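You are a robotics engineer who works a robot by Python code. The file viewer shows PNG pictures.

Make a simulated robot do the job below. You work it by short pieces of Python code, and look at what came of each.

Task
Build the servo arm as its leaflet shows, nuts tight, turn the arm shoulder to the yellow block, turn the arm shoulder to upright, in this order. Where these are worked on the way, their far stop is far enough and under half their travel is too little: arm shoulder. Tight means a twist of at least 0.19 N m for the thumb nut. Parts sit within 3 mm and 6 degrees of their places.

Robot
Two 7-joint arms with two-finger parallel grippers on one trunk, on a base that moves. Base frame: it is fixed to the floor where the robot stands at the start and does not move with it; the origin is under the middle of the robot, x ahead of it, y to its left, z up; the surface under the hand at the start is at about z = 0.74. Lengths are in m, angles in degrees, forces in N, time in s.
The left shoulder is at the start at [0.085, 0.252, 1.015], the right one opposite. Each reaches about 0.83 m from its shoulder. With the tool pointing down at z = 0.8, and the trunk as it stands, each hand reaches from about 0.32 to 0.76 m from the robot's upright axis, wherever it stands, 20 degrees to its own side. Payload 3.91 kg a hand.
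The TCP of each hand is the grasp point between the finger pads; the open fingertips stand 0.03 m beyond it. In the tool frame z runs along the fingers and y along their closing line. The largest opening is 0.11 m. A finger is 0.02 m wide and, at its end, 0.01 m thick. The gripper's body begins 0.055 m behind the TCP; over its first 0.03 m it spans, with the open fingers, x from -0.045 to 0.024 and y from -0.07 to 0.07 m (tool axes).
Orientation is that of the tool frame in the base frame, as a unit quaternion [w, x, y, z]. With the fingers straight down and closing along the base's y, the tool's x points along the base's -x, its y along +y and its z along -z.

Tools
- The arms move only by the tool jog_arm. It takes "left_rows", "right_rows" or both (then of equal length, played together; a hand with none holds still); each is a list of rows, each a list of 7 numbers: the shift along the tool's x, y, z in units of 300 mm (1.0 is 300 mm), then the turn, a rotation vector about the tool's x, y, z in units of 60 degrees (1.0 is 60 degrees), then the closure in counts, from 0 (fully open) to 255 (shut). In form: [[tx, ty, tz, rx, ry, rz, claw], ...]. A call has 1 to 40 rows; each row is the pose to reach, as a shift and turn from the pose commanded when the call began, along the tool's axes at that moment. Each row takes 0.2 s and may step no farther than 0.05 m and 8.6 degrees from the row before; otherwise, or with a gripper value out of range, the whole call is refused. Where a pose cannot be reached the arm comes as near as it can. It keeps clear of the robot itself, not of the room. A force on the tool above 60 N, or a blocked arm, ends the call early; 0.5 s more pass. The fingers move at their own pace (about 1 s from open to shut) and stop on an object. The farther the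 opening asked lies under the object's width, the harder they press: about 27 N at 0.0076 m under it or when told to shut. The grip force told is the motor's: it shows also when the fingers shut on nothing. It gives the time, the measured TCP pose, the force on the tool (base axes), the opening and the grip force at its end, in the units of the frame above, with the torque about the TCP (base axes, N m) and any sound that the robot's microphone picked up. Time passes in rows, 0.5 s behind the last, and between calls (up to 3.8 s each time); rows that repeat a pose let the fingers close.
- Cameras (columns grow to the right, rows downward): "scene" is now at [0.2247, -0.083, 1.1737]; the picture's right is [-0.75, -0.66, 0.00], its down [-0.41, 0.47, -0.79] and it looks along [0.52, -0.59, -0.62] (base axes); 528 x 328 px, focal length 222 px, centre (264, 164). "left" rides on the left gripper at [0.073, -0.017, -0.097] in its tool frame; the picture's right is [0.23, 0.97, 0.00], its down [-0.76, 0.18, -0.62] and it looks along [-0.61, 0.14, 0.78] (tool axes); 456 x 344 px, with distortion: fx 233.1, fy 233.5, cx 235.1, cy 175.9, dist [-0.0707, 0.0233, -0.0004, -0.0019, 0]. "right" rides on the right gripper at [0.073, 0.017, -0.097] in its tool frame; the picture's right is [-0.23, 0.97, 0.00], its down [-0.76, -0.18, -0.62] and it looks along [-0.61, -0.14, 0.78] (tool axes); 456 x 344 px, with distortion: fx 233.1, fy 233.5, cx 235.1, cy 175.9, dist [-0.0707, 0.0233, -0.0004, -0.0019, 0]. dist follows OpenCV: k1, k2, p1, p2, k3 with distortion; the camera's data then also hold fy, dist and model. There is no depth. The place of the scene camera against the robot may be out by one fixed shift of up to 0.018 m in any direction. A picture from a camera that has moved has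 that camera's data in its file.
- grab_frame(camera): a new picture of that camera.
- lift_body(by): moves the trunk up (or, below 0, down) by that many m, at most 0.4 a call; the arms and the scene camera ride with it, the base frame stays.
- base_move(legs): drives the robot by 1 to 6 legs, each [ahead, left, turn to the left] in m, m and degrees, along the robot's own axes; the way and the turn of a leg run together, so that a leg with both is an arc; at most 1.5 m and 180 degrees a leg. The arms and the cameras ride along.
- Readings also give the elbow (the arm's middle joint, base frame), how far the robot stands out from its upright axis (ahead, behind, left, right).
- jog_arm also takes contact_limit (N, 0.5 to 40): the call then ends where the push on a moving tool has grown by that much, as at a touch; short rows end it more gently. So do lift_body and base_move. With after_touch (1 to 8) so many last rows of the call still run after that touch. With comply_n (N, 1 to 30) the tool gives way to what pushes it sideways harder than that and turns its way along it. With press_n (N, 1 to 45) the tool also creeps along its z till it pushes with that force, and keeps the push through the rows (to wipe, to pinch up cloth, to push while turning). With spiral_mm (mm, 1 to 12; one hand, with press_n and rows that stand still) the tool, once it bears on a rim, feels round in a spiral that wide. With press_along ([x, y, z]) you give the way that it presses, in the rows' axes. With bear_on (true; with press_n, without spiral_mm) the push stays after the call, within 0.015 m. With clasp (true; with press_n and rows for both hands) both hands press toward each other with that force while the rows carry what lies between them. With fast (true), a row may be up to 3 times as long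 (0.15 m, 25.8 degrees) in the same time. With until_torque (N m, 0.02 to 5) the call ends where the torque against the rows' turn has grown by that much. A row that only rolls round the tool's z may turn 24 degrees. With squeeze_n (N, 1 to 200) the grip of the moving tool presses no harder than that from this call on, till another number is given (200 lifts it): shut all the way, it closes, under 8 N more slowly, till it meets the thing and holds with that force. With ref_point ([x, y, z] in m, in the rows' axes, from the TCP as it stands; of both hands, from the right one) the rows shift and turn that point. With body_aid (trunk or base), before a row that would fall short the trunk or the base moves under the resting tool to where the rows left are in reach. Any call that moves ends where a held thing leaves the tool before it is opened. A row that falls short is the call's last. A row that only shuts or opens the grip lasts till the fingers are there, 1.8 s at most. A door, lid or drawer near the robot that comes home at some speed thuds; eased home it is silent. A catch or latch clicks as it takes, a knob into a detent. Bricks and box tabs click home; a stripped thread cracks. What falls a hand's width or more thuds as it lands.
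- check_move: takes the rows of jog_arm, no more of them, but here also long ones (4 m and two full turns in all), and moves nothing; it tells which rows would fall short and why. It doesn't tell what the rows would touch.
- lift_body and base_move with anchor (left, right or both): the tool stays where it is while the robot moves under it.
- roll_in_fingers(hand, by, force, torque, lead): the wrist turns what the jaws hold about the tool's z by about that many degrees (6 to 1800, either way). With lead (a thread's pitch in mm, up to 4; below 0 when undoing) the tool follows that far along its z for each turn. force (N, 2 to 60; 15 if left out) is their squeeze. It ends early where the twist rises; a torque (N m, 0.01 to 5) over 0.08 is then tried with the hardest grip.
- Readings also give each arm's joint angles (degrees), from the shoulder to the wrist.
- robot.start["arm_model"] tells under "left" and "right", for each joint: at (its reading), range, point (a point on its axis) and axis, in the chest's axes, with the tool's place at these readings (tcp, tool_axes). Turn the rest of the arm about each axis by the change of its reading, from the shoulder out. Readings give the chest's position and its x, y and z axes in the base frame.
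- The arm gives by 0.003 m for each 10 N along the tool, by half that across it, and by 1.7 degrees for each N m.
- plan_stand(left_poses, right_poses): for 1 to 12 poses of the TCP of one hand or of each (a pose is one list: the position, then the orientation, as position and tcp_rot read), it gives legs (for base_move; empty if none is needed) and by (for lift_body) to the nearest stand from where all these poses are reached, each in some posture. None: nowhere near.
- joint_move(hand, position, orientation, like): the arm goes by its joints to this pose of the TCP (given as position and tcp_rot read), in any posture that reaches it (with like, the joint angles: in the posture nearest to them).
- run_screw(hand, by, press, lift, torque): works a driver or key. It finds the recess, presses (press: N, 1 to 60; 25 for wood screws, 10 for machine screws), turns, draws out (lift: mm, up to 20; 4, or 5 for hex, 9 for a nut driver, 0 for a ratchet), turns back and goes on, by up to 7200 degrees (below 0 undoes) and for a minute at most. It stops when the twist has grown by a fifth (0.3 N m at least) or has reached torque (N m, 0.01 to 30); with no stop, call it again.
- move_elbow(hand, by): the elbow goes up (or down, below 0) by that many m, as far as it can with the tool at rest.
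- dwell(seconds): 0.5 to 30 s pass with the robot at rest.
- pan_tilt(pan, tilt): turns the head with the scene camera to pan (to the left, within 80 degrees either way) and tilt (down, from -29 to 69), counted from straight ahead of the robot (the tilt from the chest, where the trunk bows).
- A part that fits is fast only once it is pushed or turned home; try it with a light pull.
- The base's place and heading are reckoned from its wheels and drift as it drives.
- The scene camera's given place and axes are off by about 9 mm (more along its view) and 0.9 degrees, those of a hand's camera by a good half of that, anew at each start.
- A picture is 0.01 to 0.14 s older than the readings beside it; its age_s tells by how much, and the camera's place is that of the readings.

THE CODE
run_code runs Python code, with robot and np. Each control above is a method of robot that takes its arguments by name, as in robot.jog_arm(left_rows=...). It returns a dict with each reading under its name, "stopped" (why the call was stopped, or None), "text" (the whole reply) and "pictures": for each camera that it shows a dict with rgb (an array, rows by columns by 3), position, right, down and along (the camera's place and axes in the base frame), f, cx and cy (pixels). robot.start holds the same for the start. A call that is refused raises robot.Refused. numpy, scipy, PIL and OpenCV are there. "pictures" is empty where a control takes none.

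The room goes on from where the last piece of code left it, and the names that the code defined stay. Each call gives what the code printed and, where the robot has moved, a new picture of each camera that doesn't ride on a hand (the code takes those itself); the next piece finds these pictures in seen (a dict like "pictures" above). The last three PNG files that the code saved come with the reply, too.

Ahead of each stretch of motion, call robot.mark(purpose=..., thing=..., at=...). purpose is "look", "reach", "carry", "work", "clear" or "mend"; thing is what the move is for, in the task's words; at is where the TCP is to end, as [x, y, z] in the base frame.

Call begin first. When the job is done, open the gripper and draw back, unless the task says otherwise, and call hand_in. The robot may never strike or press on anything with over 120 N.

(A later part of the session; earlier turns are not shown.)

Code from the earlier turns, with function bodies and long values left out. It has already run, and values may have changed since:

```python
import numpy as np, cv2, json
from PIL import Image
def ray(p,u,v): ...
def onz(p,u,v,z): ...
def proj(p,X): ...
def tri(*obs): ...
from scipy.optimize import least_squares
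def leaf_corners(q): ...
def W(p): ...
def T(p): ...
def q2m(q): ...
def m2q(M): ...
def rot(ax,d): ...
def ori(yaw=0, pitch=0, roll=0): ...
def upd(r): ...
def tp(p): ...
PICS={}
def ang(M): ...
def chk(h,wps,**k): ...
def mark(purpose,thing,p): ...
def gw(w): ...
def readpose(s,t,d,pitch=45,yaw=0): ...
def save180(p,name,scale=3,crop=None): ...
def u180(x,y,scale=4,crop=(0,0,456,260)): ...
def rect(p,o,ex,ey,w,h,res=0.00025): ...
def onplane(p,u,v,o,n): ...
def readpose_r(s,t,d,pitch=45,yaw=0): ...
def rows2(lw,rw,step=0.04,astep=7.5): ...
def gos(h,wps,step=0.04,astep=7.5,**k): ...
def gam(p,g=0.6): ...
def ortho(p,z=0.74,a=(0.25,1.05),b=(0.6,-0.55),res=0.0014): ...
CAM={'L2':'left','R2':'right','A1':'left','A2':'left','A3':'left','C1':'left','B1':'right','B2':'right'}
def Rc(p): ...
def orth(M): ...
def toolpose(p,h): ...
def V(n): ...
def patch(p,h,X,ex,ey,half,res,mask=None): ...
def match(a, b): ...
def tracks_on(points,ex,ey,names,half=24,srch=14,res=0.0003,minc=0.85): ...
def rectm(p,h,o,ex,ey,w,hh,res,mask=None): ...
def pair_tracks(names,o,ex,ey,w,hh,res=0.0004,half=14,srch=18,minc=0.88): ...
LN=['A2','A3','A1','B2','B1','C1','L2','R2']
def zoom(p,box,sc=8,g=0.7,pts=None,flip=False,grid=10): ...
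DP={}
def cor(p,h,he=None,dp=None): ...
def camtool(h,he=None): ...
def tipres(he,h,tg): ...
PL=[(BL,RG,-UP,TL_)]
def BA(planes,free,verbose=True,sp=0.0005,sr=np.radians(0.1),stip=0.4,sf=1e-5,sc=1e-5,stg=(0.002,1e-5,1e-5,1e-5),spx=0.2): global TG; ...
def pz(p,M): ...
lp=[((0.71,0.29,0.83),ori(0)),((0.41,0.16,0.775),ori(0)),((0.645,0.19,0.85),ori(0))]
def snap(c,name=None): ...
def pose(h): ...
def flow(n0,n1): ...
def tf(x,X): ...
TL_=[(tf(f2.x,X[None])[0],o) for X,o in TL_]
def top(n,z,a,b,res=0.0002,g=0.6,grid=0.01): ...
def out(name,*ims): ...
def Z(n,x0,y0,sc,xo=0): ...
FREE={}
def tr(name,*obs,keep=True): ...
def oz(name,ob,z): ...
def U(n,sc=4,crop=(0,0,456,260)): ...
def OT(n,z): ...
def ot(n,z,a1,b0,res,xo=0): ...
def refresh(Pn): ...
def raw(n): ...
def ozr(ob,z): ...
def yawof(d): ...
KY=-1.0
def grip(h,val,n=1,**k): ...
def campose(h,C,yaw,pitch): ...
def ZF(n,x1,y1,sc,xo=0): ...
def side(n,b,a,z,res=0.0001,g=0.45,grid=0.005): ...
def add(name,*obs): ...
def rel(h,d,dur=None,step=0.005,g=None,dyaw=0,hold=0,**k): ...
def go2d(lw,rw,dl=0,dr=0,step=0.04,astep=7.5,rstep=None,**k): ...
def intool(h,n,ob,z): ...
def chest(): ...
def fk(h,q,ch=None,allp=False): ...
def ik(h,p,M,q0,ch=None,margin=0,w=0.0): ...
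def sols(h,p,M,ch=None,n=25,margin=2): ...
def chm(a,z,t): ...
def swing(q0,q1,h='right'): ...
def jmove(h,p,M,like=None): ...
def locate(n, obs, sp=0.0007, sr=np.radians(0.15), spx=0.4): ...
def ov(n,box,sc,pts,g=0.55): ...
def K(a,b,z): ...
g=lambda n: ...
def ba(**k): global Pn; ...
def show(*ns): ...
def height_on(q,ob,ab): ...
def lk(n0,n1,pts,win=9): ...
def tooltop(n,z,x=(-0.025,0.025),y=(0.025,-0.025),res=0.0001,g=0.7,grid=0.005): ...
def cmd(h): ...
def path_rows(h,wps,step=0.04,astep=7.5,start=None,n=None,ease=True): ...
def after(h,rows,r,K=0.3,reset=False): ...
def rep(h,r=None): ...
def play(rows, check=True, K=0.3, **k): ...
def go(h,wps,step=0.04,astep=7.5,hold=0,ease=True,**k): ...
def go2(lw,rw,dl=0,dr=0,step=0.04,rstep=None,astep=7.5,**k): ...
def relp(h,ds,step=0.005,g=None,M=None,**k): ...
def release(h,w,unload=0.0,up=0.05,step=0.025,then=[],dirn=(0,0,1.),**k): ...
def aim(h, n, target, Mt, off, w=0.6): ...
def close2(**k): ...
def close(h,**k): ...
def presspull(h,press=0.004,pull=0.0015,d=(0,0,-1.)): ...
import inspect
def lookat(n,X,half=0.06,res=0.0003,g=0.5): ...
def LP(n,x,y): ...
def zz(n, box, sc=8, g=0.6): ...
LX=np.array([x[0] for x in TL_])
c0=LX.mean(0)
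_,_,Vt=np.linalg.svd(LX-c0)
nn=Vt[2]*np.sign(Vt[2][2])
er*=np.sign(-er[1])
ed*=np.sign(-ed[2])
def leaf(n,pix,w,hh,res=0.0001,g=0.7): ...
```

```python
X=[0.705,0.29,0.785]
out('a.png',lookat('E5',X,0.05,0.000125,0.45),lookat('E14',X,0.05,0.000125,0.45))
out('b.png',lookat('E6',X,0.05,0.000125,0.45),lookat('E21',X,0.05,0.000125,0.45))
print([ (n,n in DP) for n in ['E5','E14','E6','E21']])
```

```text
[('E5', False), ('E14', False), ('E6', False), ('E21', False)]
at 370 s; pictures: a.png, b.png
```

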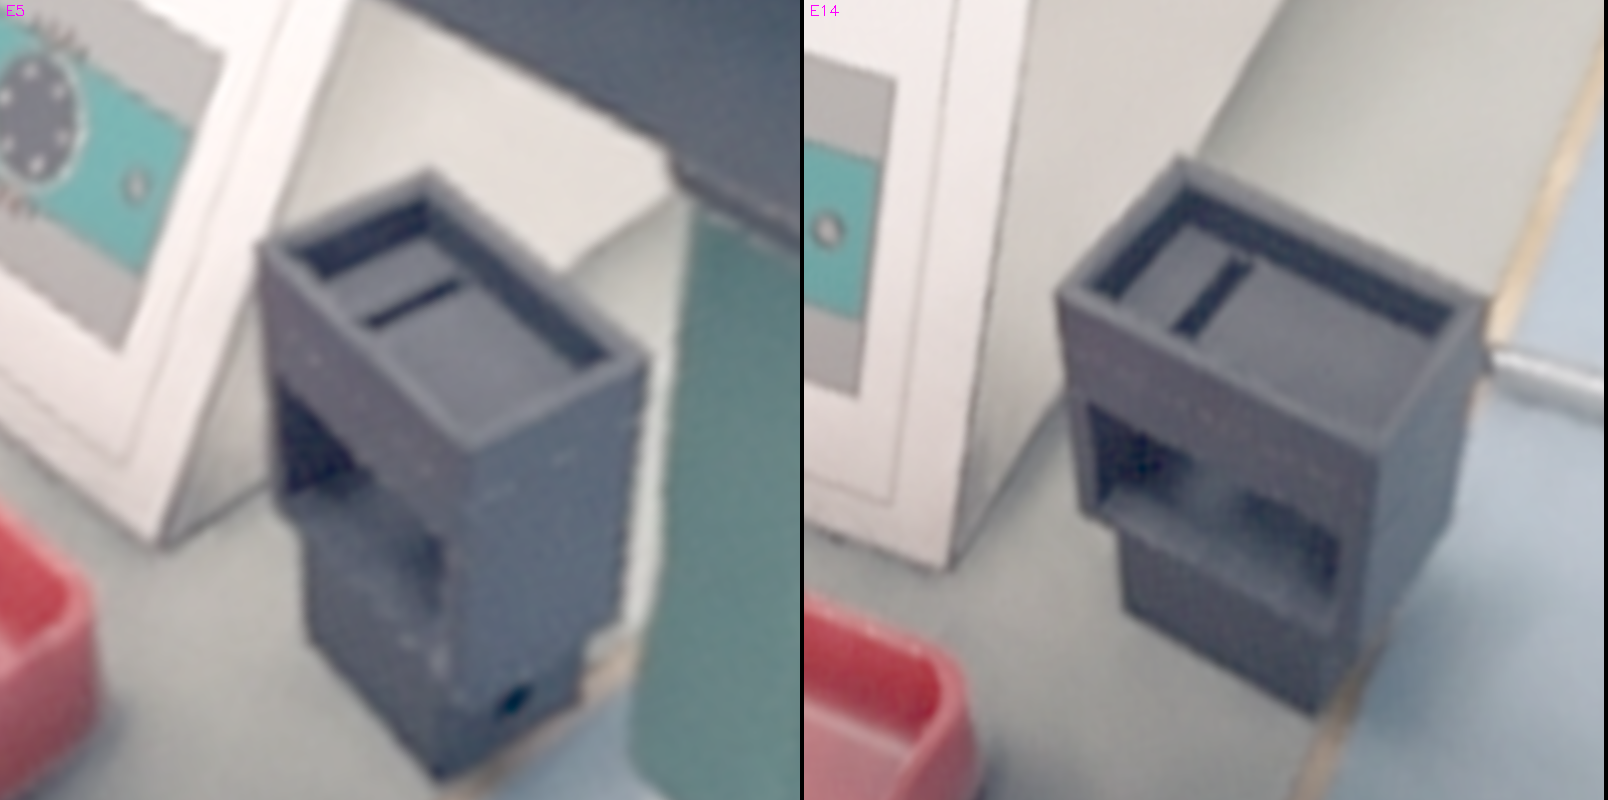

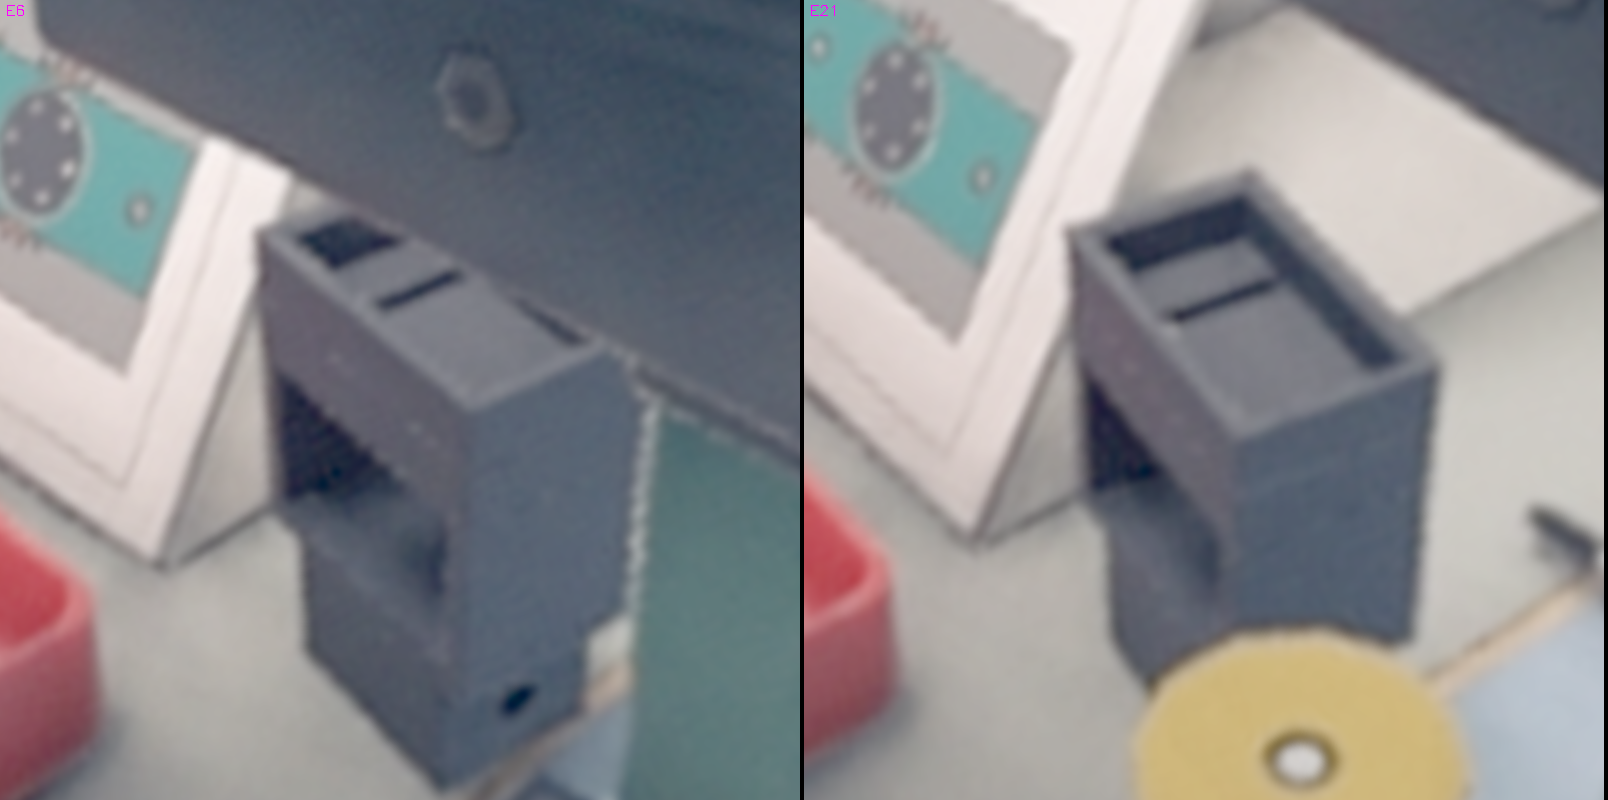

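```python
a5=lambda x,y:LP('E5',x,y);a14=lambda x,y:LP('E14',x-804,y);a6=lambda x,y:LP('E6',x,y);a21=lambda x,y:LP('E21',x-804,y)
u1=tr('u1',a5(257,243),a14(1055,290),a6(255,230),a21(1066,229))   # slot end, near
u2=tr('u2',a5(428,166),a14(1181,154),a21(1251,167))  # slot end, far
u3=tr('u3',a5(652,356),a14(1493,300),a21(1441,362))  # other end, far
u4=tr('u4',a5(471,450),a14(1378,457),a6(472,413),a21(1240,440))  # other end near
ub4=tr('ub4',a5(441,786),a14(1318,717),a6(447,797))
ub1=tr('ub1',a5(307,638),a14(1123,609),a6(305,652))
um1=tr('um1',a5(276,508),a14(1080,514),a6(276,512))
sl1=tr('sl1',a5(366,324),a14(1180,334),a6(380,305),a21(1167,319))
sl2=tr('sl2',a5(462,283),a14(1246,261),a6(461,274),a21(1277,283))
uh=tr('uh',a5(515,699),a6(518,699))
print(np.linalg.norm(u1-u4),np.linalg.norm(u2-u3),np.linalg.norm(u1-u2),np.linalg.norm(u3-u4))
d=(u4+u3-u1-u2);print(np.degrees(np.arctan2(d[1],d[0])),(u1+u2+u3+u4)/4)
```

```text
u1       [696.6 305.4 807.4] [ 0.2  0.5 -0.4 -1.2 -0.4 -0.  -0.   0.5]
u2       [720.6 299.1 808.8] [-0.2  0.7 -0.4 -1.3  0.   0.4]
u3       [712.6 258.  807.8] [-0.2  0.6 -0.3 -0.8  0.   0.2]
u4       [688.1 264.  806.6] [ 0.1  0.3 -0.2 -0.6 -0.4 -0.1  0.1  0.4]
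ub4      [690.1 268.2 740.4] [-0.3  0.5 -0.2 -0.8  0.   0.2]
ub1      [696.7 299.7 739.9] [ 0.1  0.8 -0.3 -1.1 -0.5  0.1]
um1      [696.7 304.7 762.5] [ 0.2  0.7 -0.3 -0.5 -0.3 -0.3]
sl1      [701.6 291.7 799.7] [-0.3  0.8 -0.8 -0.8  0.9 -1.1 -0.4  1. ]
sl2      [715.5 288.8 799.1] [-0.1  0.7 -0.3 -1.1 -0.5  0.   0.3  0.1]
uh       [694.2 260.7 760.6] [ 0. -0. -0.  0.]
0.04230587296927619 0.04190618685264309 0.024866441147914246 0.02523089147884692
-101.34613807515815 [0.7045 0.2816 0.8077]
at 370 s; pictures: none, as the robot has not moved
```

```python
h='left'
UL=(u1+u2+u3+u4)/4
mark('clear','heat sink',[0.591,-0.006,0.85])
pc,_=cmd(h)
wp=[([0.60,0.05,0.93],ori(-18),None),([0.63,0.15,0.96],ori(-50),None),([0.68,0.25,0.935],ori(-88),None),([UL[0],UL[1]+0.0,0.872],ori(-101.3),None)]
r=chk(h,[(pc+[0,0,0.05],None,None)]+wp)
```

```text
18 rows: left hand would fall short: row 12, 13, 14, 15, 16, 17, 18 (row 12: joint 7 at its end (1 is at the shoulder); short by 0.013 m and 4.0 degrees; another posture of the arm reaches the last pose; with body_aid the robot looks for a place from which the rows are in reach)
at 370 s; pictures: scene
```

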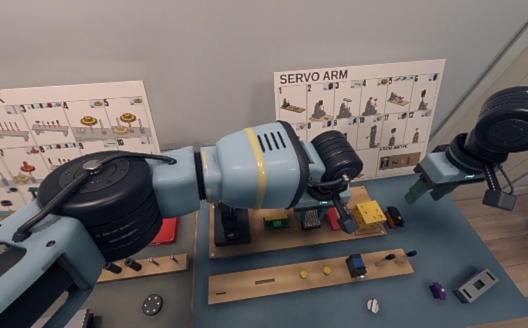

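```python
for hh in ['left','right']: print(hh,[j['range'] for j in robot.start['arm_model'][hh]['joints']] if 'joints' in robot.start['arm_model'][hh] else robot.start['arm_model'][hh])
pc,_=cmd('left')
for y in [-101,-80,-60,-40,-11.3,30,60,78.7,100]:
    wp=[([0.60,0.05,0.93],ori(y*0.18),None),([0.63,0.15,0.96],ori(y*0.5),None),([0.68,0.25,0.935],ori(y*0.87),None),([UL[0],UL[1],0.872],ori(y),None),([UL[0],UL[1],0.82],ori(y),None)]
    print(y,end=' ');chk('left',[(pc+[0,0,0.05],None,None)]+wp)
```

```text
left {'at': [148.16, -1.61, -67.45, 76.21, -70.52, 115.16, -93.05], 'range': [[-66.0, 170.0], [-23.0, 147.0], [-147.0, 147.0], [2.0, 144.0], [-164.0, 164.0], [-115.0, 115.0], [-172.0, 172.0]], 'point': [[0.02, 0.182, 0.0], [0.02, 0.252, 0.0], [0.0727, 0.2492, 0.0848], [0.1853, 0.215, 0.288], [0.1831, 0.132, 0.3486], [0.1405, -0.0567, 0.4274], [0.172, -0.0568, 0.3823]], 'axis': [[0.0, -1.0, 0.0], [-0.8495, 0.0, 0.5276], [-0.5274, 0.028, -0.8492], [0.7789, -0.3833, -0.4964], [0.2039, 0.9033, -0.3775], [0.8189, 0.054, 0.5714], [-0.5723, 0.0012, 0.82]], 'slides': [False, False, False, False, False, False, False], 'tcp': [0.2492, -0.057, 0.2716], 'tool_axes': [[-0.82, -0.0007, -0.5723], [0.0001, 1.0, -0.0014], [0.5723, -0.0012, -0.82]]}
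right {'at': [40.02, 110.63, 18.36, 104.82, 116.93, -105.97, 21.12], 'range': [[-66.0, 170.0], [-23.0, 147.0], [-147.0, 147.0], [2.0, 144.0], [-164.0, 164.0], [-115.0, 115.0], [-172.0, 172.0]], 'point': [[0.02, -0.182, 0.0], [0.02, -0.252, 0.0], [-0.0026, -0.3454, 0.0269], [-0.0393, -0.5601, 0.1149], [0.015, -0.5523, 0.2018], [0.1357, -0.4799, 0.3562], [0.1672, -0.48, 0.3111]], 'axis': [[0.0, -1.0, 0.0], [-0.7659, 0.0, -0.643], [-0.2265, -0.9359, 0.2698], [-0.8124, 0.3344, 0.4777], [0.5774, 0.3466, 0.7392], [0.2952, -0.9328, 0.2068], [0.573, -0.0003, -0.8195]], 'slides': [False, False, False, False, False, False, False], 'tcp': [0.2445, -0.48, 0.2005], 'tool_axes': [[-0.8195, 0.0, -0.573], [0.0002, 1.0, -0.0003], [0.573, -0.0003, -0.8195]]}
-101 19 rows: left hand would fall short: row 12, 13, 14, 15, 16, 17, 18, 19 (row 12: joint 7 at its end (1 is at the shoulder); short by 0.018 m and 6.0 degrees; another posture of the arm reaches the last pose; with body_aid the robot looks for a place from which the rows are in reach)
-80 17 rows: left hand would fall short: row 12, 13, 14, 15, 16, 17 (row 12: joint 7 at its end (1 is at the shoulder); short by 0.026 m and 7.0 degrees; another posture of the arm reaches the last pose; with body_aid the robot looks for a place from which the rows are in reach)
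-60 15 rows: left hand would fall short: row 12, 13, 14, 15 (row 12: joint 7 at its end (1 is at the shoulder); short by 0.033 m and 3.0 degrees; another posture of the arm reaches the last pose; with body_aid the robot looks for a place from which the rows are in reach)
-40 15 rows: every row is in reach
-11.3 15 rows: every row is in reach
30 15 rows: every row is in reach
60 15 rows: every row is in reach
78.7 17 rows: every row is in reach
100 19 rows: every row is in reach
at 370 s; pictures: scene
```

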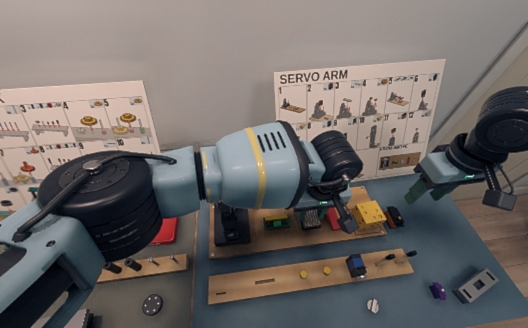

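```python
g0=tr('glBR',a5(160,548),a14(948,570),a6(163,570),a21(975,548))
g1=tr('glS',a5(120,352),a14(858,395),a6(128,380),a21(957,345))
g2=tr('glT',a5(224,56),a14(895,80),a21(1073,50))
g3=tr('glH',a5(135,186),a14(828,230),a6(138,211),a21(983,176))
d=g2-g1;print(np.degrees(np.arctan2(d[0],d[2])),d)
S7=PICS['S7'];print(S7.keys())
out('a.png',cv2.resize(PICS['E14']['rgb'][::-1,::-1],None,fx=2,fy=2),cv2.resize(PICS['C3']['rgb'][::-1,::-1],None,fx=2,fy=2))
```

```text
glBR     [692.5 325.1 742. ] [-0.2  0.3 -0.5 -1.4 -0.  -0.4 -0.1  1.1]
glS      [702.5 341.3 763.5] [-0.6  0.5 -0.4 -1.8  0.3  0.3 -0.2  0.5]
glT      [724.2 339.7 804.6] [-0.   0.8 -0.5 -1.3 -0.1  0.2]
glH      [712.8 347.3 784.9] [-0.2  0.6 -0.3 -1.6 -0.3  0.3 -0.   0.2]
27.78269714618985 [ 0.0217 -0.0016  0.0411]
dict_keys(['position', 'right', 'down', 'along', 'f', 'cx', 'cy', 'age_s', 'rgb', 'w'])
at 370 s; pictures: a.png
```

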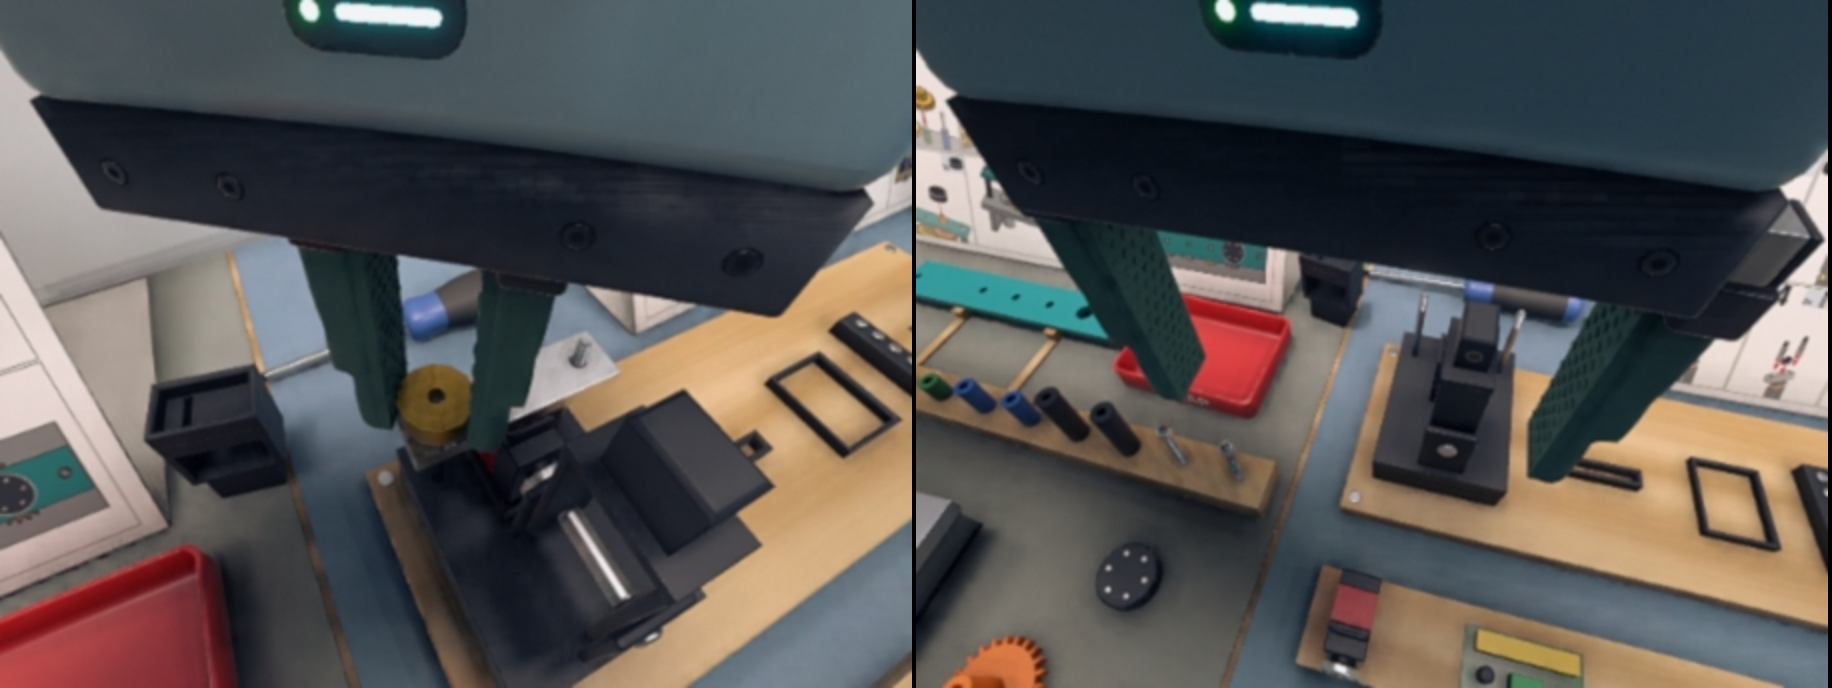

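```python
h='left'
Mu=ori(-11.3,20);Gp=np.array([UL[0],UL[1],0.7965]);Pu=Gp-0.020*Mu[:,2];print(Pu)
pc,_=cmd(h)
hov=Pu-0.05*Mu[:,2]
wp=[([0.595,0.04,0.92],ori(-3,4),None),([0.61,0.13,0.955],ori(-6,10),None),([0.645,0.235,0.945],ori(-9,17),None),(hov+[-0.008,-0.003,0.025],Mu,None),(hov,Mu,gw(0.053))]
Mp=ori(KY+90,20);Pp=np.array([0.586,0.1787,0.8655+0.0565])-0.02*Mp[:,2]
r=chk(h,[(pc+[0,0,0.05],None,None)]+wp+[(Pu,Mu,None),(Pu+[-0.02,0,0.1],Mu,None),(Pp+[0,0,0.05],Mp,None),(Pp,Mp,None)])
if 'every row' in r['text']:
    mark('reach','upper link',Pu)
    release(h,0.05,unload=-0.0015,up=0.045,step=0.04,then=wp)
    p=snap('left','U1')
    out('a.png',cv2.resize(p['rgb'][::-1,::-1],None,fx=2,fy=2,interpolation=cv2.INTER_CUBIC),top('U1',0.8077,(0.675,0.735),(0.325,0.245),0.0001,g=0.5))
```

```text
[0.6978 0.283  0.8153]
33 rows: every row is in reach
left t 374.0 p [0.6822 0.2851 0.8635] z=[ 0.337 -0.071 -0.939] y=[ 0.197  0.98  -0.004] F [ 0.1 -0.2 -0.2] M [-0.02 -0.05 -0.02] w 0.0525 gf 0.0 q [ 108   37  -94  111 -119   75 -114]
   left track err mm [ 1.2 -1.2  1.3] deg [-0.26 -0.1  -0.03]
at 374 s; pictures: scene, a.png
```

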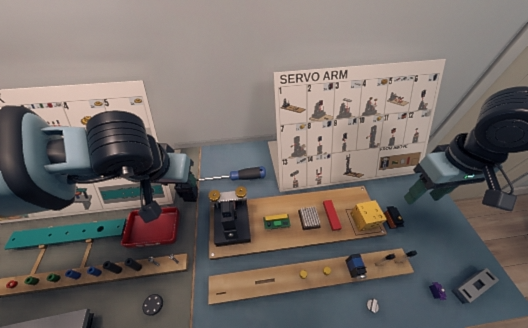

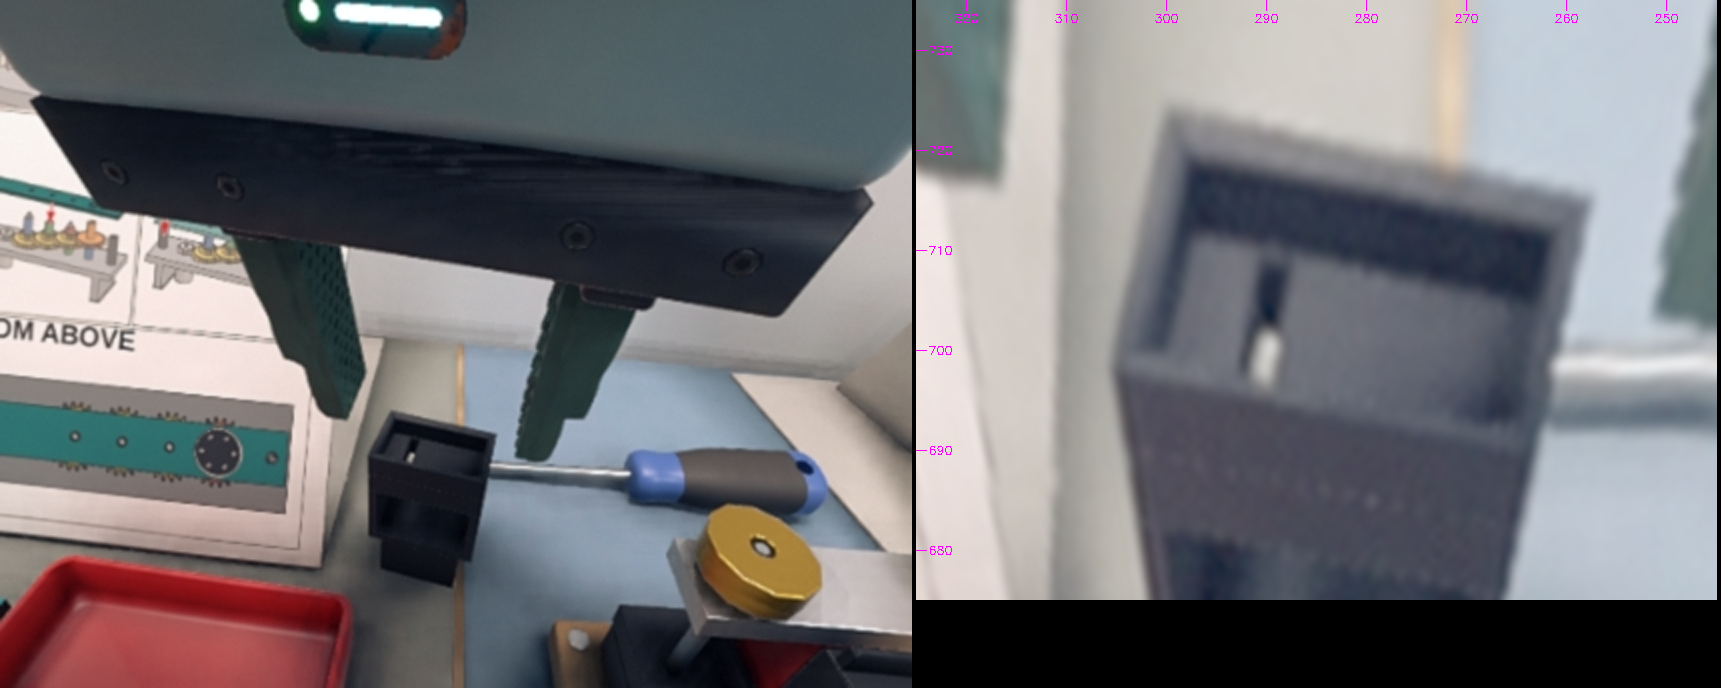

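```python
out('a.png',lookat('U1',[0.7045,0.2816,0.775],0.05,0.0001,0.45))
```

```text
at 374 s; pictures: a.png
```

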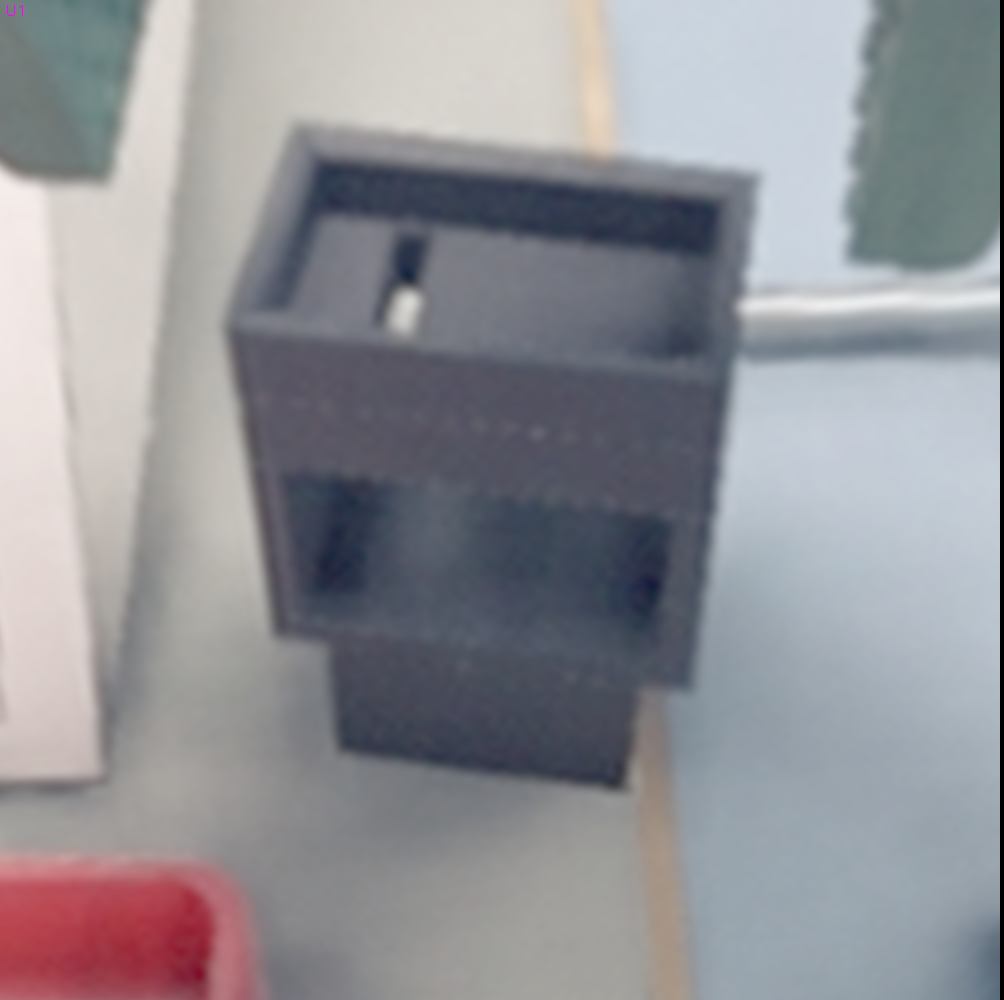

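```python
uu=lambda x,y:LP('U1',x,y)
obsU={'u1':uu(225,328),'u2':uu(298,122),'u3':uu(761,175),'u4':uu(729,380),'um1':uu(275,634),'um4':uu(693,690),'ub1':uu(338,750),'ub4':uu(627,791)}
def linkpts(d):
    L,Wd,H,l,w,h1=d
    # link frame: x toward its back (away from slot), y left, z up from its bottom
    return {'u1':(-L/2,-Wd/2,H),'u2':(-L/2,Wd/2,H),'u3':(L/2,Wd/2,H),'u4':(L/2,-Wd/2,H),'um1':(-L/2,-Wd/2,h1),'um4':(L/2,-Wd/2,h1),'ub1':(-l/2,-w/2,0),'ub4':(l/2,-w/2,0)}
views=['E5','E14','E6','E21','U1']
OB={n:{k:FREE[k][1][n] for k in linkpts([1]*6) if k in FREE and n in FREE[k][1]} for n in views[:4]};OB['U1']={k:v[1:] for k,v in obsU.items()}
def res(x):
    P=linkpts(x[3:9]);Rz=rot('z',x[2]);o=[]
    for i,n in enumerate(views):
        dp=x[9+6*i:15+6*i];q=cor(PICS[n],'left',dp=dp)
        X=np.array([Rz@np.array(P[k])+[x[0],x[1],0.740] for k in OB[n]])
        o+=[(proj(q,X)-np.array(list(OB[n].values()))).ravel()/0.4,dp[:3]/0.001,dp[3:]/np.radians(0.15)]
    return np.concatenate(o)
s=least_squares(res,np.r_[UL[:2],-101.3,0.042,0.025,0.0675,0.032,0.023,0.0225,np.zeros(30)],x_scale=np.r_[1e-3,1e-3,1,[1e-3]*36])
print(s.x[:9].round(4),np.abs(s.fun).max());print((s.x[9:].reshape(5,6)*1e3).round(1));DP['U1']=s.x[-6:];LD=s.x[3:9];LPOSE=s.x[:3]
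```

```text
[   0.7049    0.2817 -102.0759    0.0426    0.0258    0.0678    0.0321    0.0233    0.0225] 1.7509067320571603
[[ 0.3 -0.1  0.7  1.1 -0.  -0.8]
 [-0.4 -0.1 -0.1  0.8  1.7  1.6]
 [ 0.2 -0.2  0.2  0.   1.  -0.1]
 [ 0.5  0.2  0.3  0.2  0.1 -1.1]
 [-0.5  0.2 -1.2  0.3 -0.4 -0.2]]
at 374 s; pictures: none, as the robot has not moved
```

```python
h='left'
Mu=ori(-12.0,20);Gp=np.array([LPOSE[0],LPOSE[1],0.7968]);Pu=aim(h,'U1',Gp,Mu,[0,0,0.020])
go(h,[(Pu-0.025*Mu[:,2],Mu,None),(Pu,Mu,None)],step=0.016,contact_limit=8)
p=snap('left','U2')
out('a.png',cv2.resize(p['rgb'][::-1,::-1],None,fx=2,fy=2,interpolation=cv2.INTER_CUBIC),lookat('U2',[0.7045,0.2816,0.775],0.05,0.000125,0.45))
```

```text
left t 376.5 p [0.6983 0.2855 0.8155] z=[ 0.329 -0.066 -0.942] y=[0.207 0.978 0.004] F [ 0.4 -0.5 -0.1] M [-0.01 -0.    0.  ] w 0.0525 gf 0.1 q [ 103   34  -96  104 -122   70 -116]
   left track err mm [ 0.2  2.4 -0.1] deg [0.3  0.33 0.08]
at 376 s; pictures: scene, a.png
```

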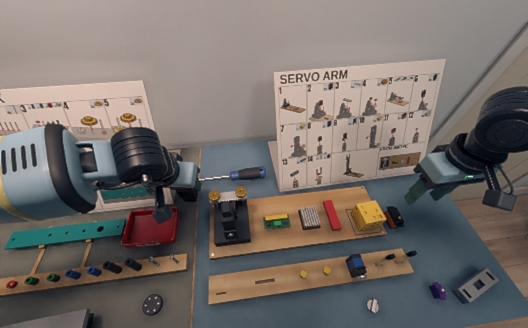

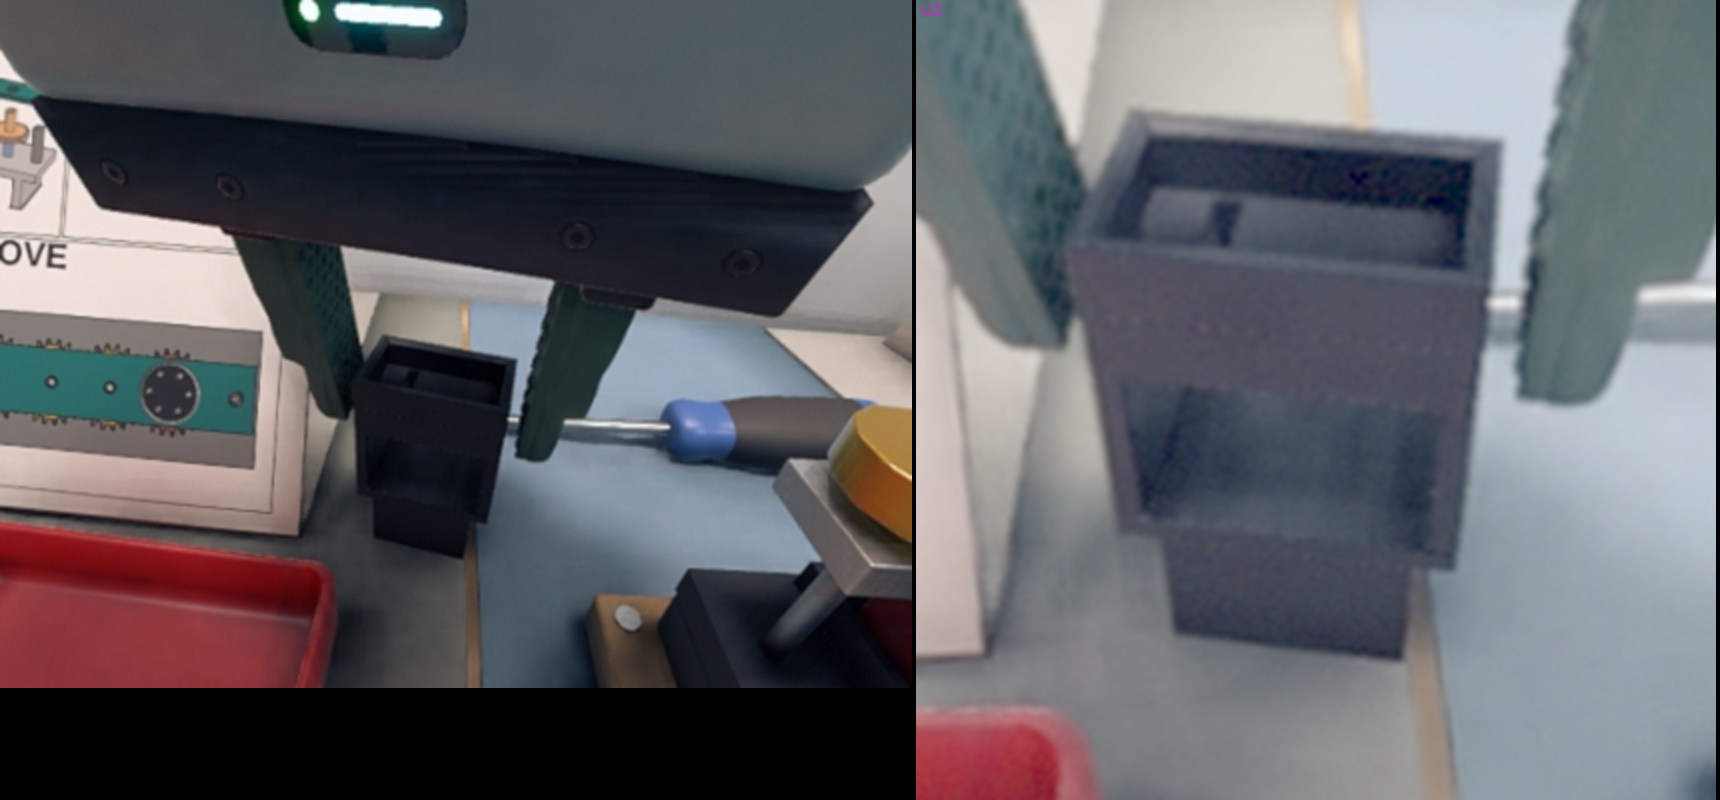

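```python
h='left'
close(h)
p=snap('left','U3')
out('a.png',lookat('U3',[0.7045,0.2816,0.775],0.05,0.0001,0.45))
```

```text
left t 377.4 p [0.6982 0.2853 0.8156] z=[ 0.329 -0.067 -0.942] y=[0.207 0.978 0.003] F [ 0.1 -0.   0.3] M [-0.01  0.01  0.02] w 0.0435 gf 26.2 q [ 103   34  -96  104 -122   70 -116]
   left track err mm [-0.   1.5 -0. ] deg [0.17 0.22 0.03]
at 377 s; pictures: scene, a.png
```

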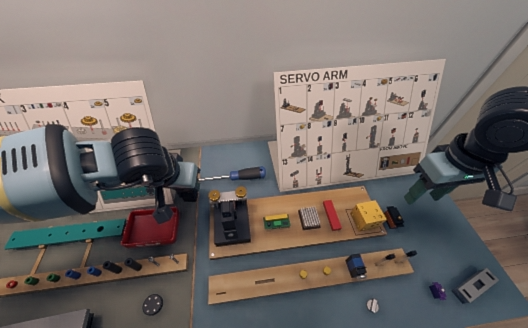

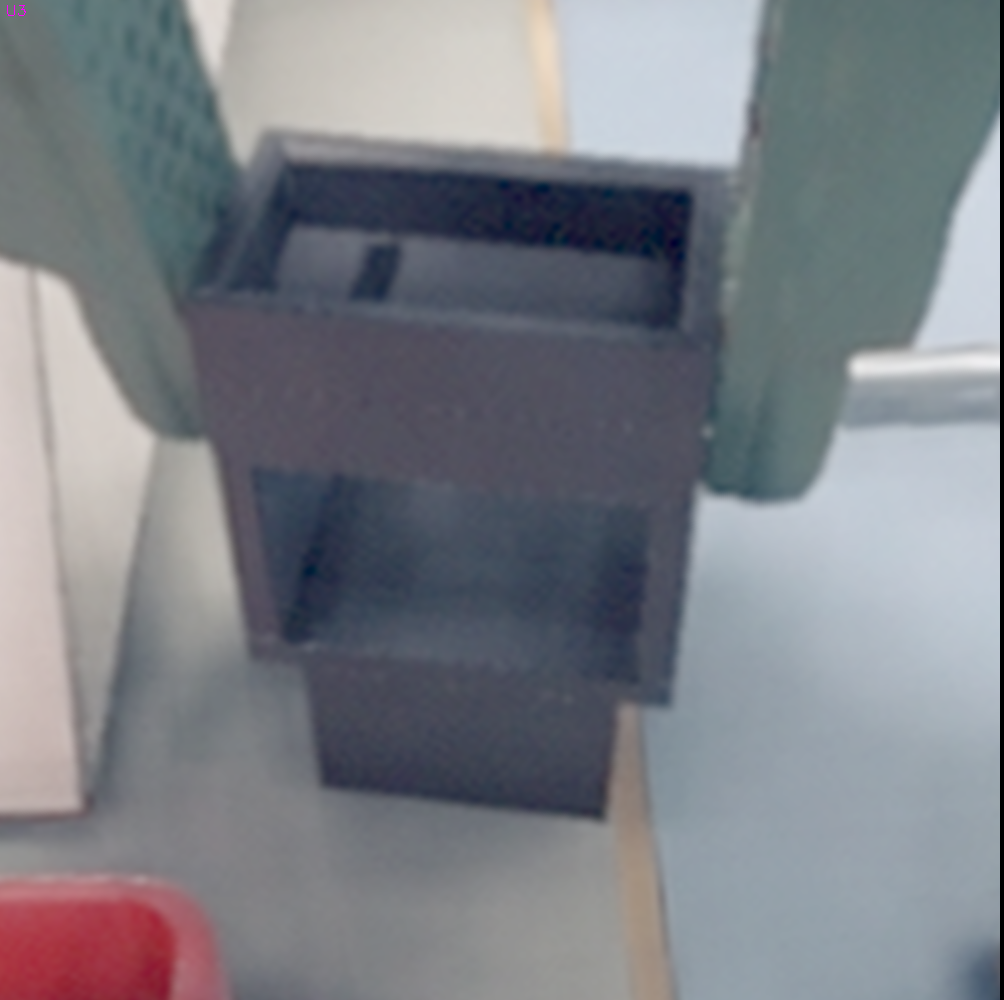

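```python
uu=lambda x,y:LP('U3',x,y)
obs3={'u1':uu(186,303),'u2':uu(266,129),'u3':uu(737,169),'u4':uu(722,342),'um1':uu(250,658),'um4':uu(671,707),'ub1':uu(320,786),'ub4':uu(606,820)}
views=['E5','E14','E6','E21','U1','U3'];OB['U3']={k:v[1:] for k,v in obs3.items()}
def res(x):
    P=linkpts(x[3:9]);Rz=rot('z',x[2]);o=[[(x[3]-0.0435)/0.0003]]
    for i,n in enumerate(views):
        dp=x[12+6*i:18+6*i];q=cor(PICS[n],'left',dp=dp);c=np.array([x[0],x[1],0.740]);Rr_=Rz
        if n=='U3': c=c+Rz[:,0]*x[9];Rr_=rot('z',x[10])@Rz@rot('y',x[11]);o+=[[x[9]/0.002,x[10]/1,x[11]/0.5]]
        X=np.array([Rr_@np.array(P[k])+c for k in OB[n]])
        o+=[(proj(q,X)-np.array(list(OB[n].values()))).ravel()/0.4,dp[:3]/0.001,dp[3:]/np.radians(0.15)]
    return np.concatenate(o)
s=least_squares(res,np.r_[UL[:2],-101.3,0.042,0.025,0.0675,0.032,0.023,0.0225,np.zeros(39)],x_scale=np.r_[1e-3,1e-3,1,[1e-3]*7,1,1,[1e-3]*36])
x=s.x;print(x[:12].round(4),np.abs(s.fun).max());print((x[12:].reshape(-1,6)*1e3).round(1));DP['U3']=x[-6:];LD=x[3:9]
Rz=rot('z',x[2]);c=np.array([x[0],x[1],0.740])+Rz[:,0]*x[9];Rl=rot('z',x[10])@Rz@rot('y',x[11])
t,M=V('U3')['tool'];inh=(M.T@(c-t),M.T@Rl);print(inh,'top centre in tool',M.T@(c+Rl[:,2]*LD[2]-t))
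# right arm pin options
pin=np.array([0.474,-0.013,0.762]);ph=np.array([0.5695-0.007,0.1787,0.8775])
for pk in [0,-15,-30,-45]:
    M1=ori(0,pk);M2=ori(KY,pk+90)
    p1=pin-0.022*M1[:,2];p2=ph-0.022*M2[:,2]
    for rl,nm in [(0,'flat')]:
        print(pk,end=' ');chk('right',[(p1+[0,0,0.06],M1,None),(p1,M1,None),(p1+[0,0,0.08],M1,None),(p2+[-0.04,-0.02,0.01],M2,None),(p2,M2,None)],step=0.049,astep=8.4)
```

```text
[   0.705     0.2819 -102.102     0.043     0.0258    0.0678    0.0321    0.0237    0.0223   -0.0015    0.5892    0.1804] 2.1640007575413023
[[ 0.2 -0.   0.8  1.8  0.2 -0.7]
 [-0.6  0.   0.3  1.5  1.9  1.8]
 [ 0.1 -0.1  0.3  0.6  1.3  0.1]
 [ 0.4  0.2  0.4  0.5  0.1 -0.9]
 [-0.8  0.5 -0.9  0.6 -0.2 -0.2]
 [ 0.8 -0.6  0.1 -0.7 -1.1 -0.2]]
(array([ 0.0194, -0.0002,  0.0734]), array([[-0.0072, -0.9414, -0.3372],
       [-1.    ,  0.0078, -0.0004],
       [ 0.003 ,  0.3372, -0.9414]])) top centre in tool [-0.0034 -0.0002  0.0096]
0 22 rows: right hand would fall short: row 10, 11, 12, 13, 14, 15, 16, 17, 18, 19, 20, 21, 22 (row 10: joint 4 at its end (1 is at the shoulder); short by 0.012 m and 7.0 degrees; another posture of the arm reaches the last pose; with body_aid the robot looks for a place from which the rows are in reach)
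-15 22 rows: right hand would fall short: row 18, 19, 20, 21, 22 (row 18: the arm would meet the robot's body; short by 0.006 m and 3.0 degrees; another posture of the arm reaches the last pose; with body_aid the robot looks for a place from which the rows are in reach)
-30 22 rows: every row is in reach
-45 23 rows: every row is in reach
at 377 s; pictures: scene
```

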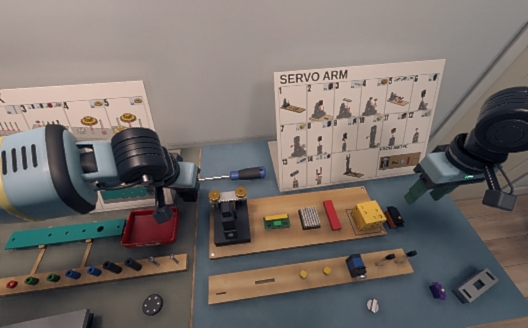

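```python
X=[0.4746,0.014,0.76]
ims=[lookat(n,X,0.04,0.00016,0.7) for n in ['H9','E8','E17','E18','H2','H3']]
Image.fromarray(np.vstack([np.hstack(ims[:3]),np.hstack(ims[3:])])).save('a.png')
for pk in [-30,-45]:
    M1=ori(0,pk);M2=ori(KY,pk+90)
    p1=np.array([0.474,0.041,0.762])-0.022*M1[:,2];p2=np.array([0.55,0.179,0.958])-0.022*M2[:,2]
    print(pk,end=' ');chk('right',[(p1+[0,0,0.06],M1,None),(p1,M1,None),(p1+[0,0,0.08],M1,None),(p2+[-0.06,-0.02,0.01],M2,None),(p2+[-0.05,0,0],M2,None),(p2,M2,None)],step=0.049,astep=8.4)
```

```text
-30 24 rows: right hand would fall short: row 18, 19, 20, 21, 22, 23 (row 18: the arm would meet the robot's body; short by 0.007 m and 4.0 degrees; another posture of the arm reaches the last pose; with body_aid the robot looks for a place from which the rows are in reach)
-45 24 rows: right hand would fall short: row 20, 21 (row 20: the arm would meet the robot's body; short by 0.017 m and 9.0 degrees; another posture of the arm reaches the last pose; with body_aid the robot looks for a place from which the rows are in reach)
at 377 s; pictures: scene, a.png
```

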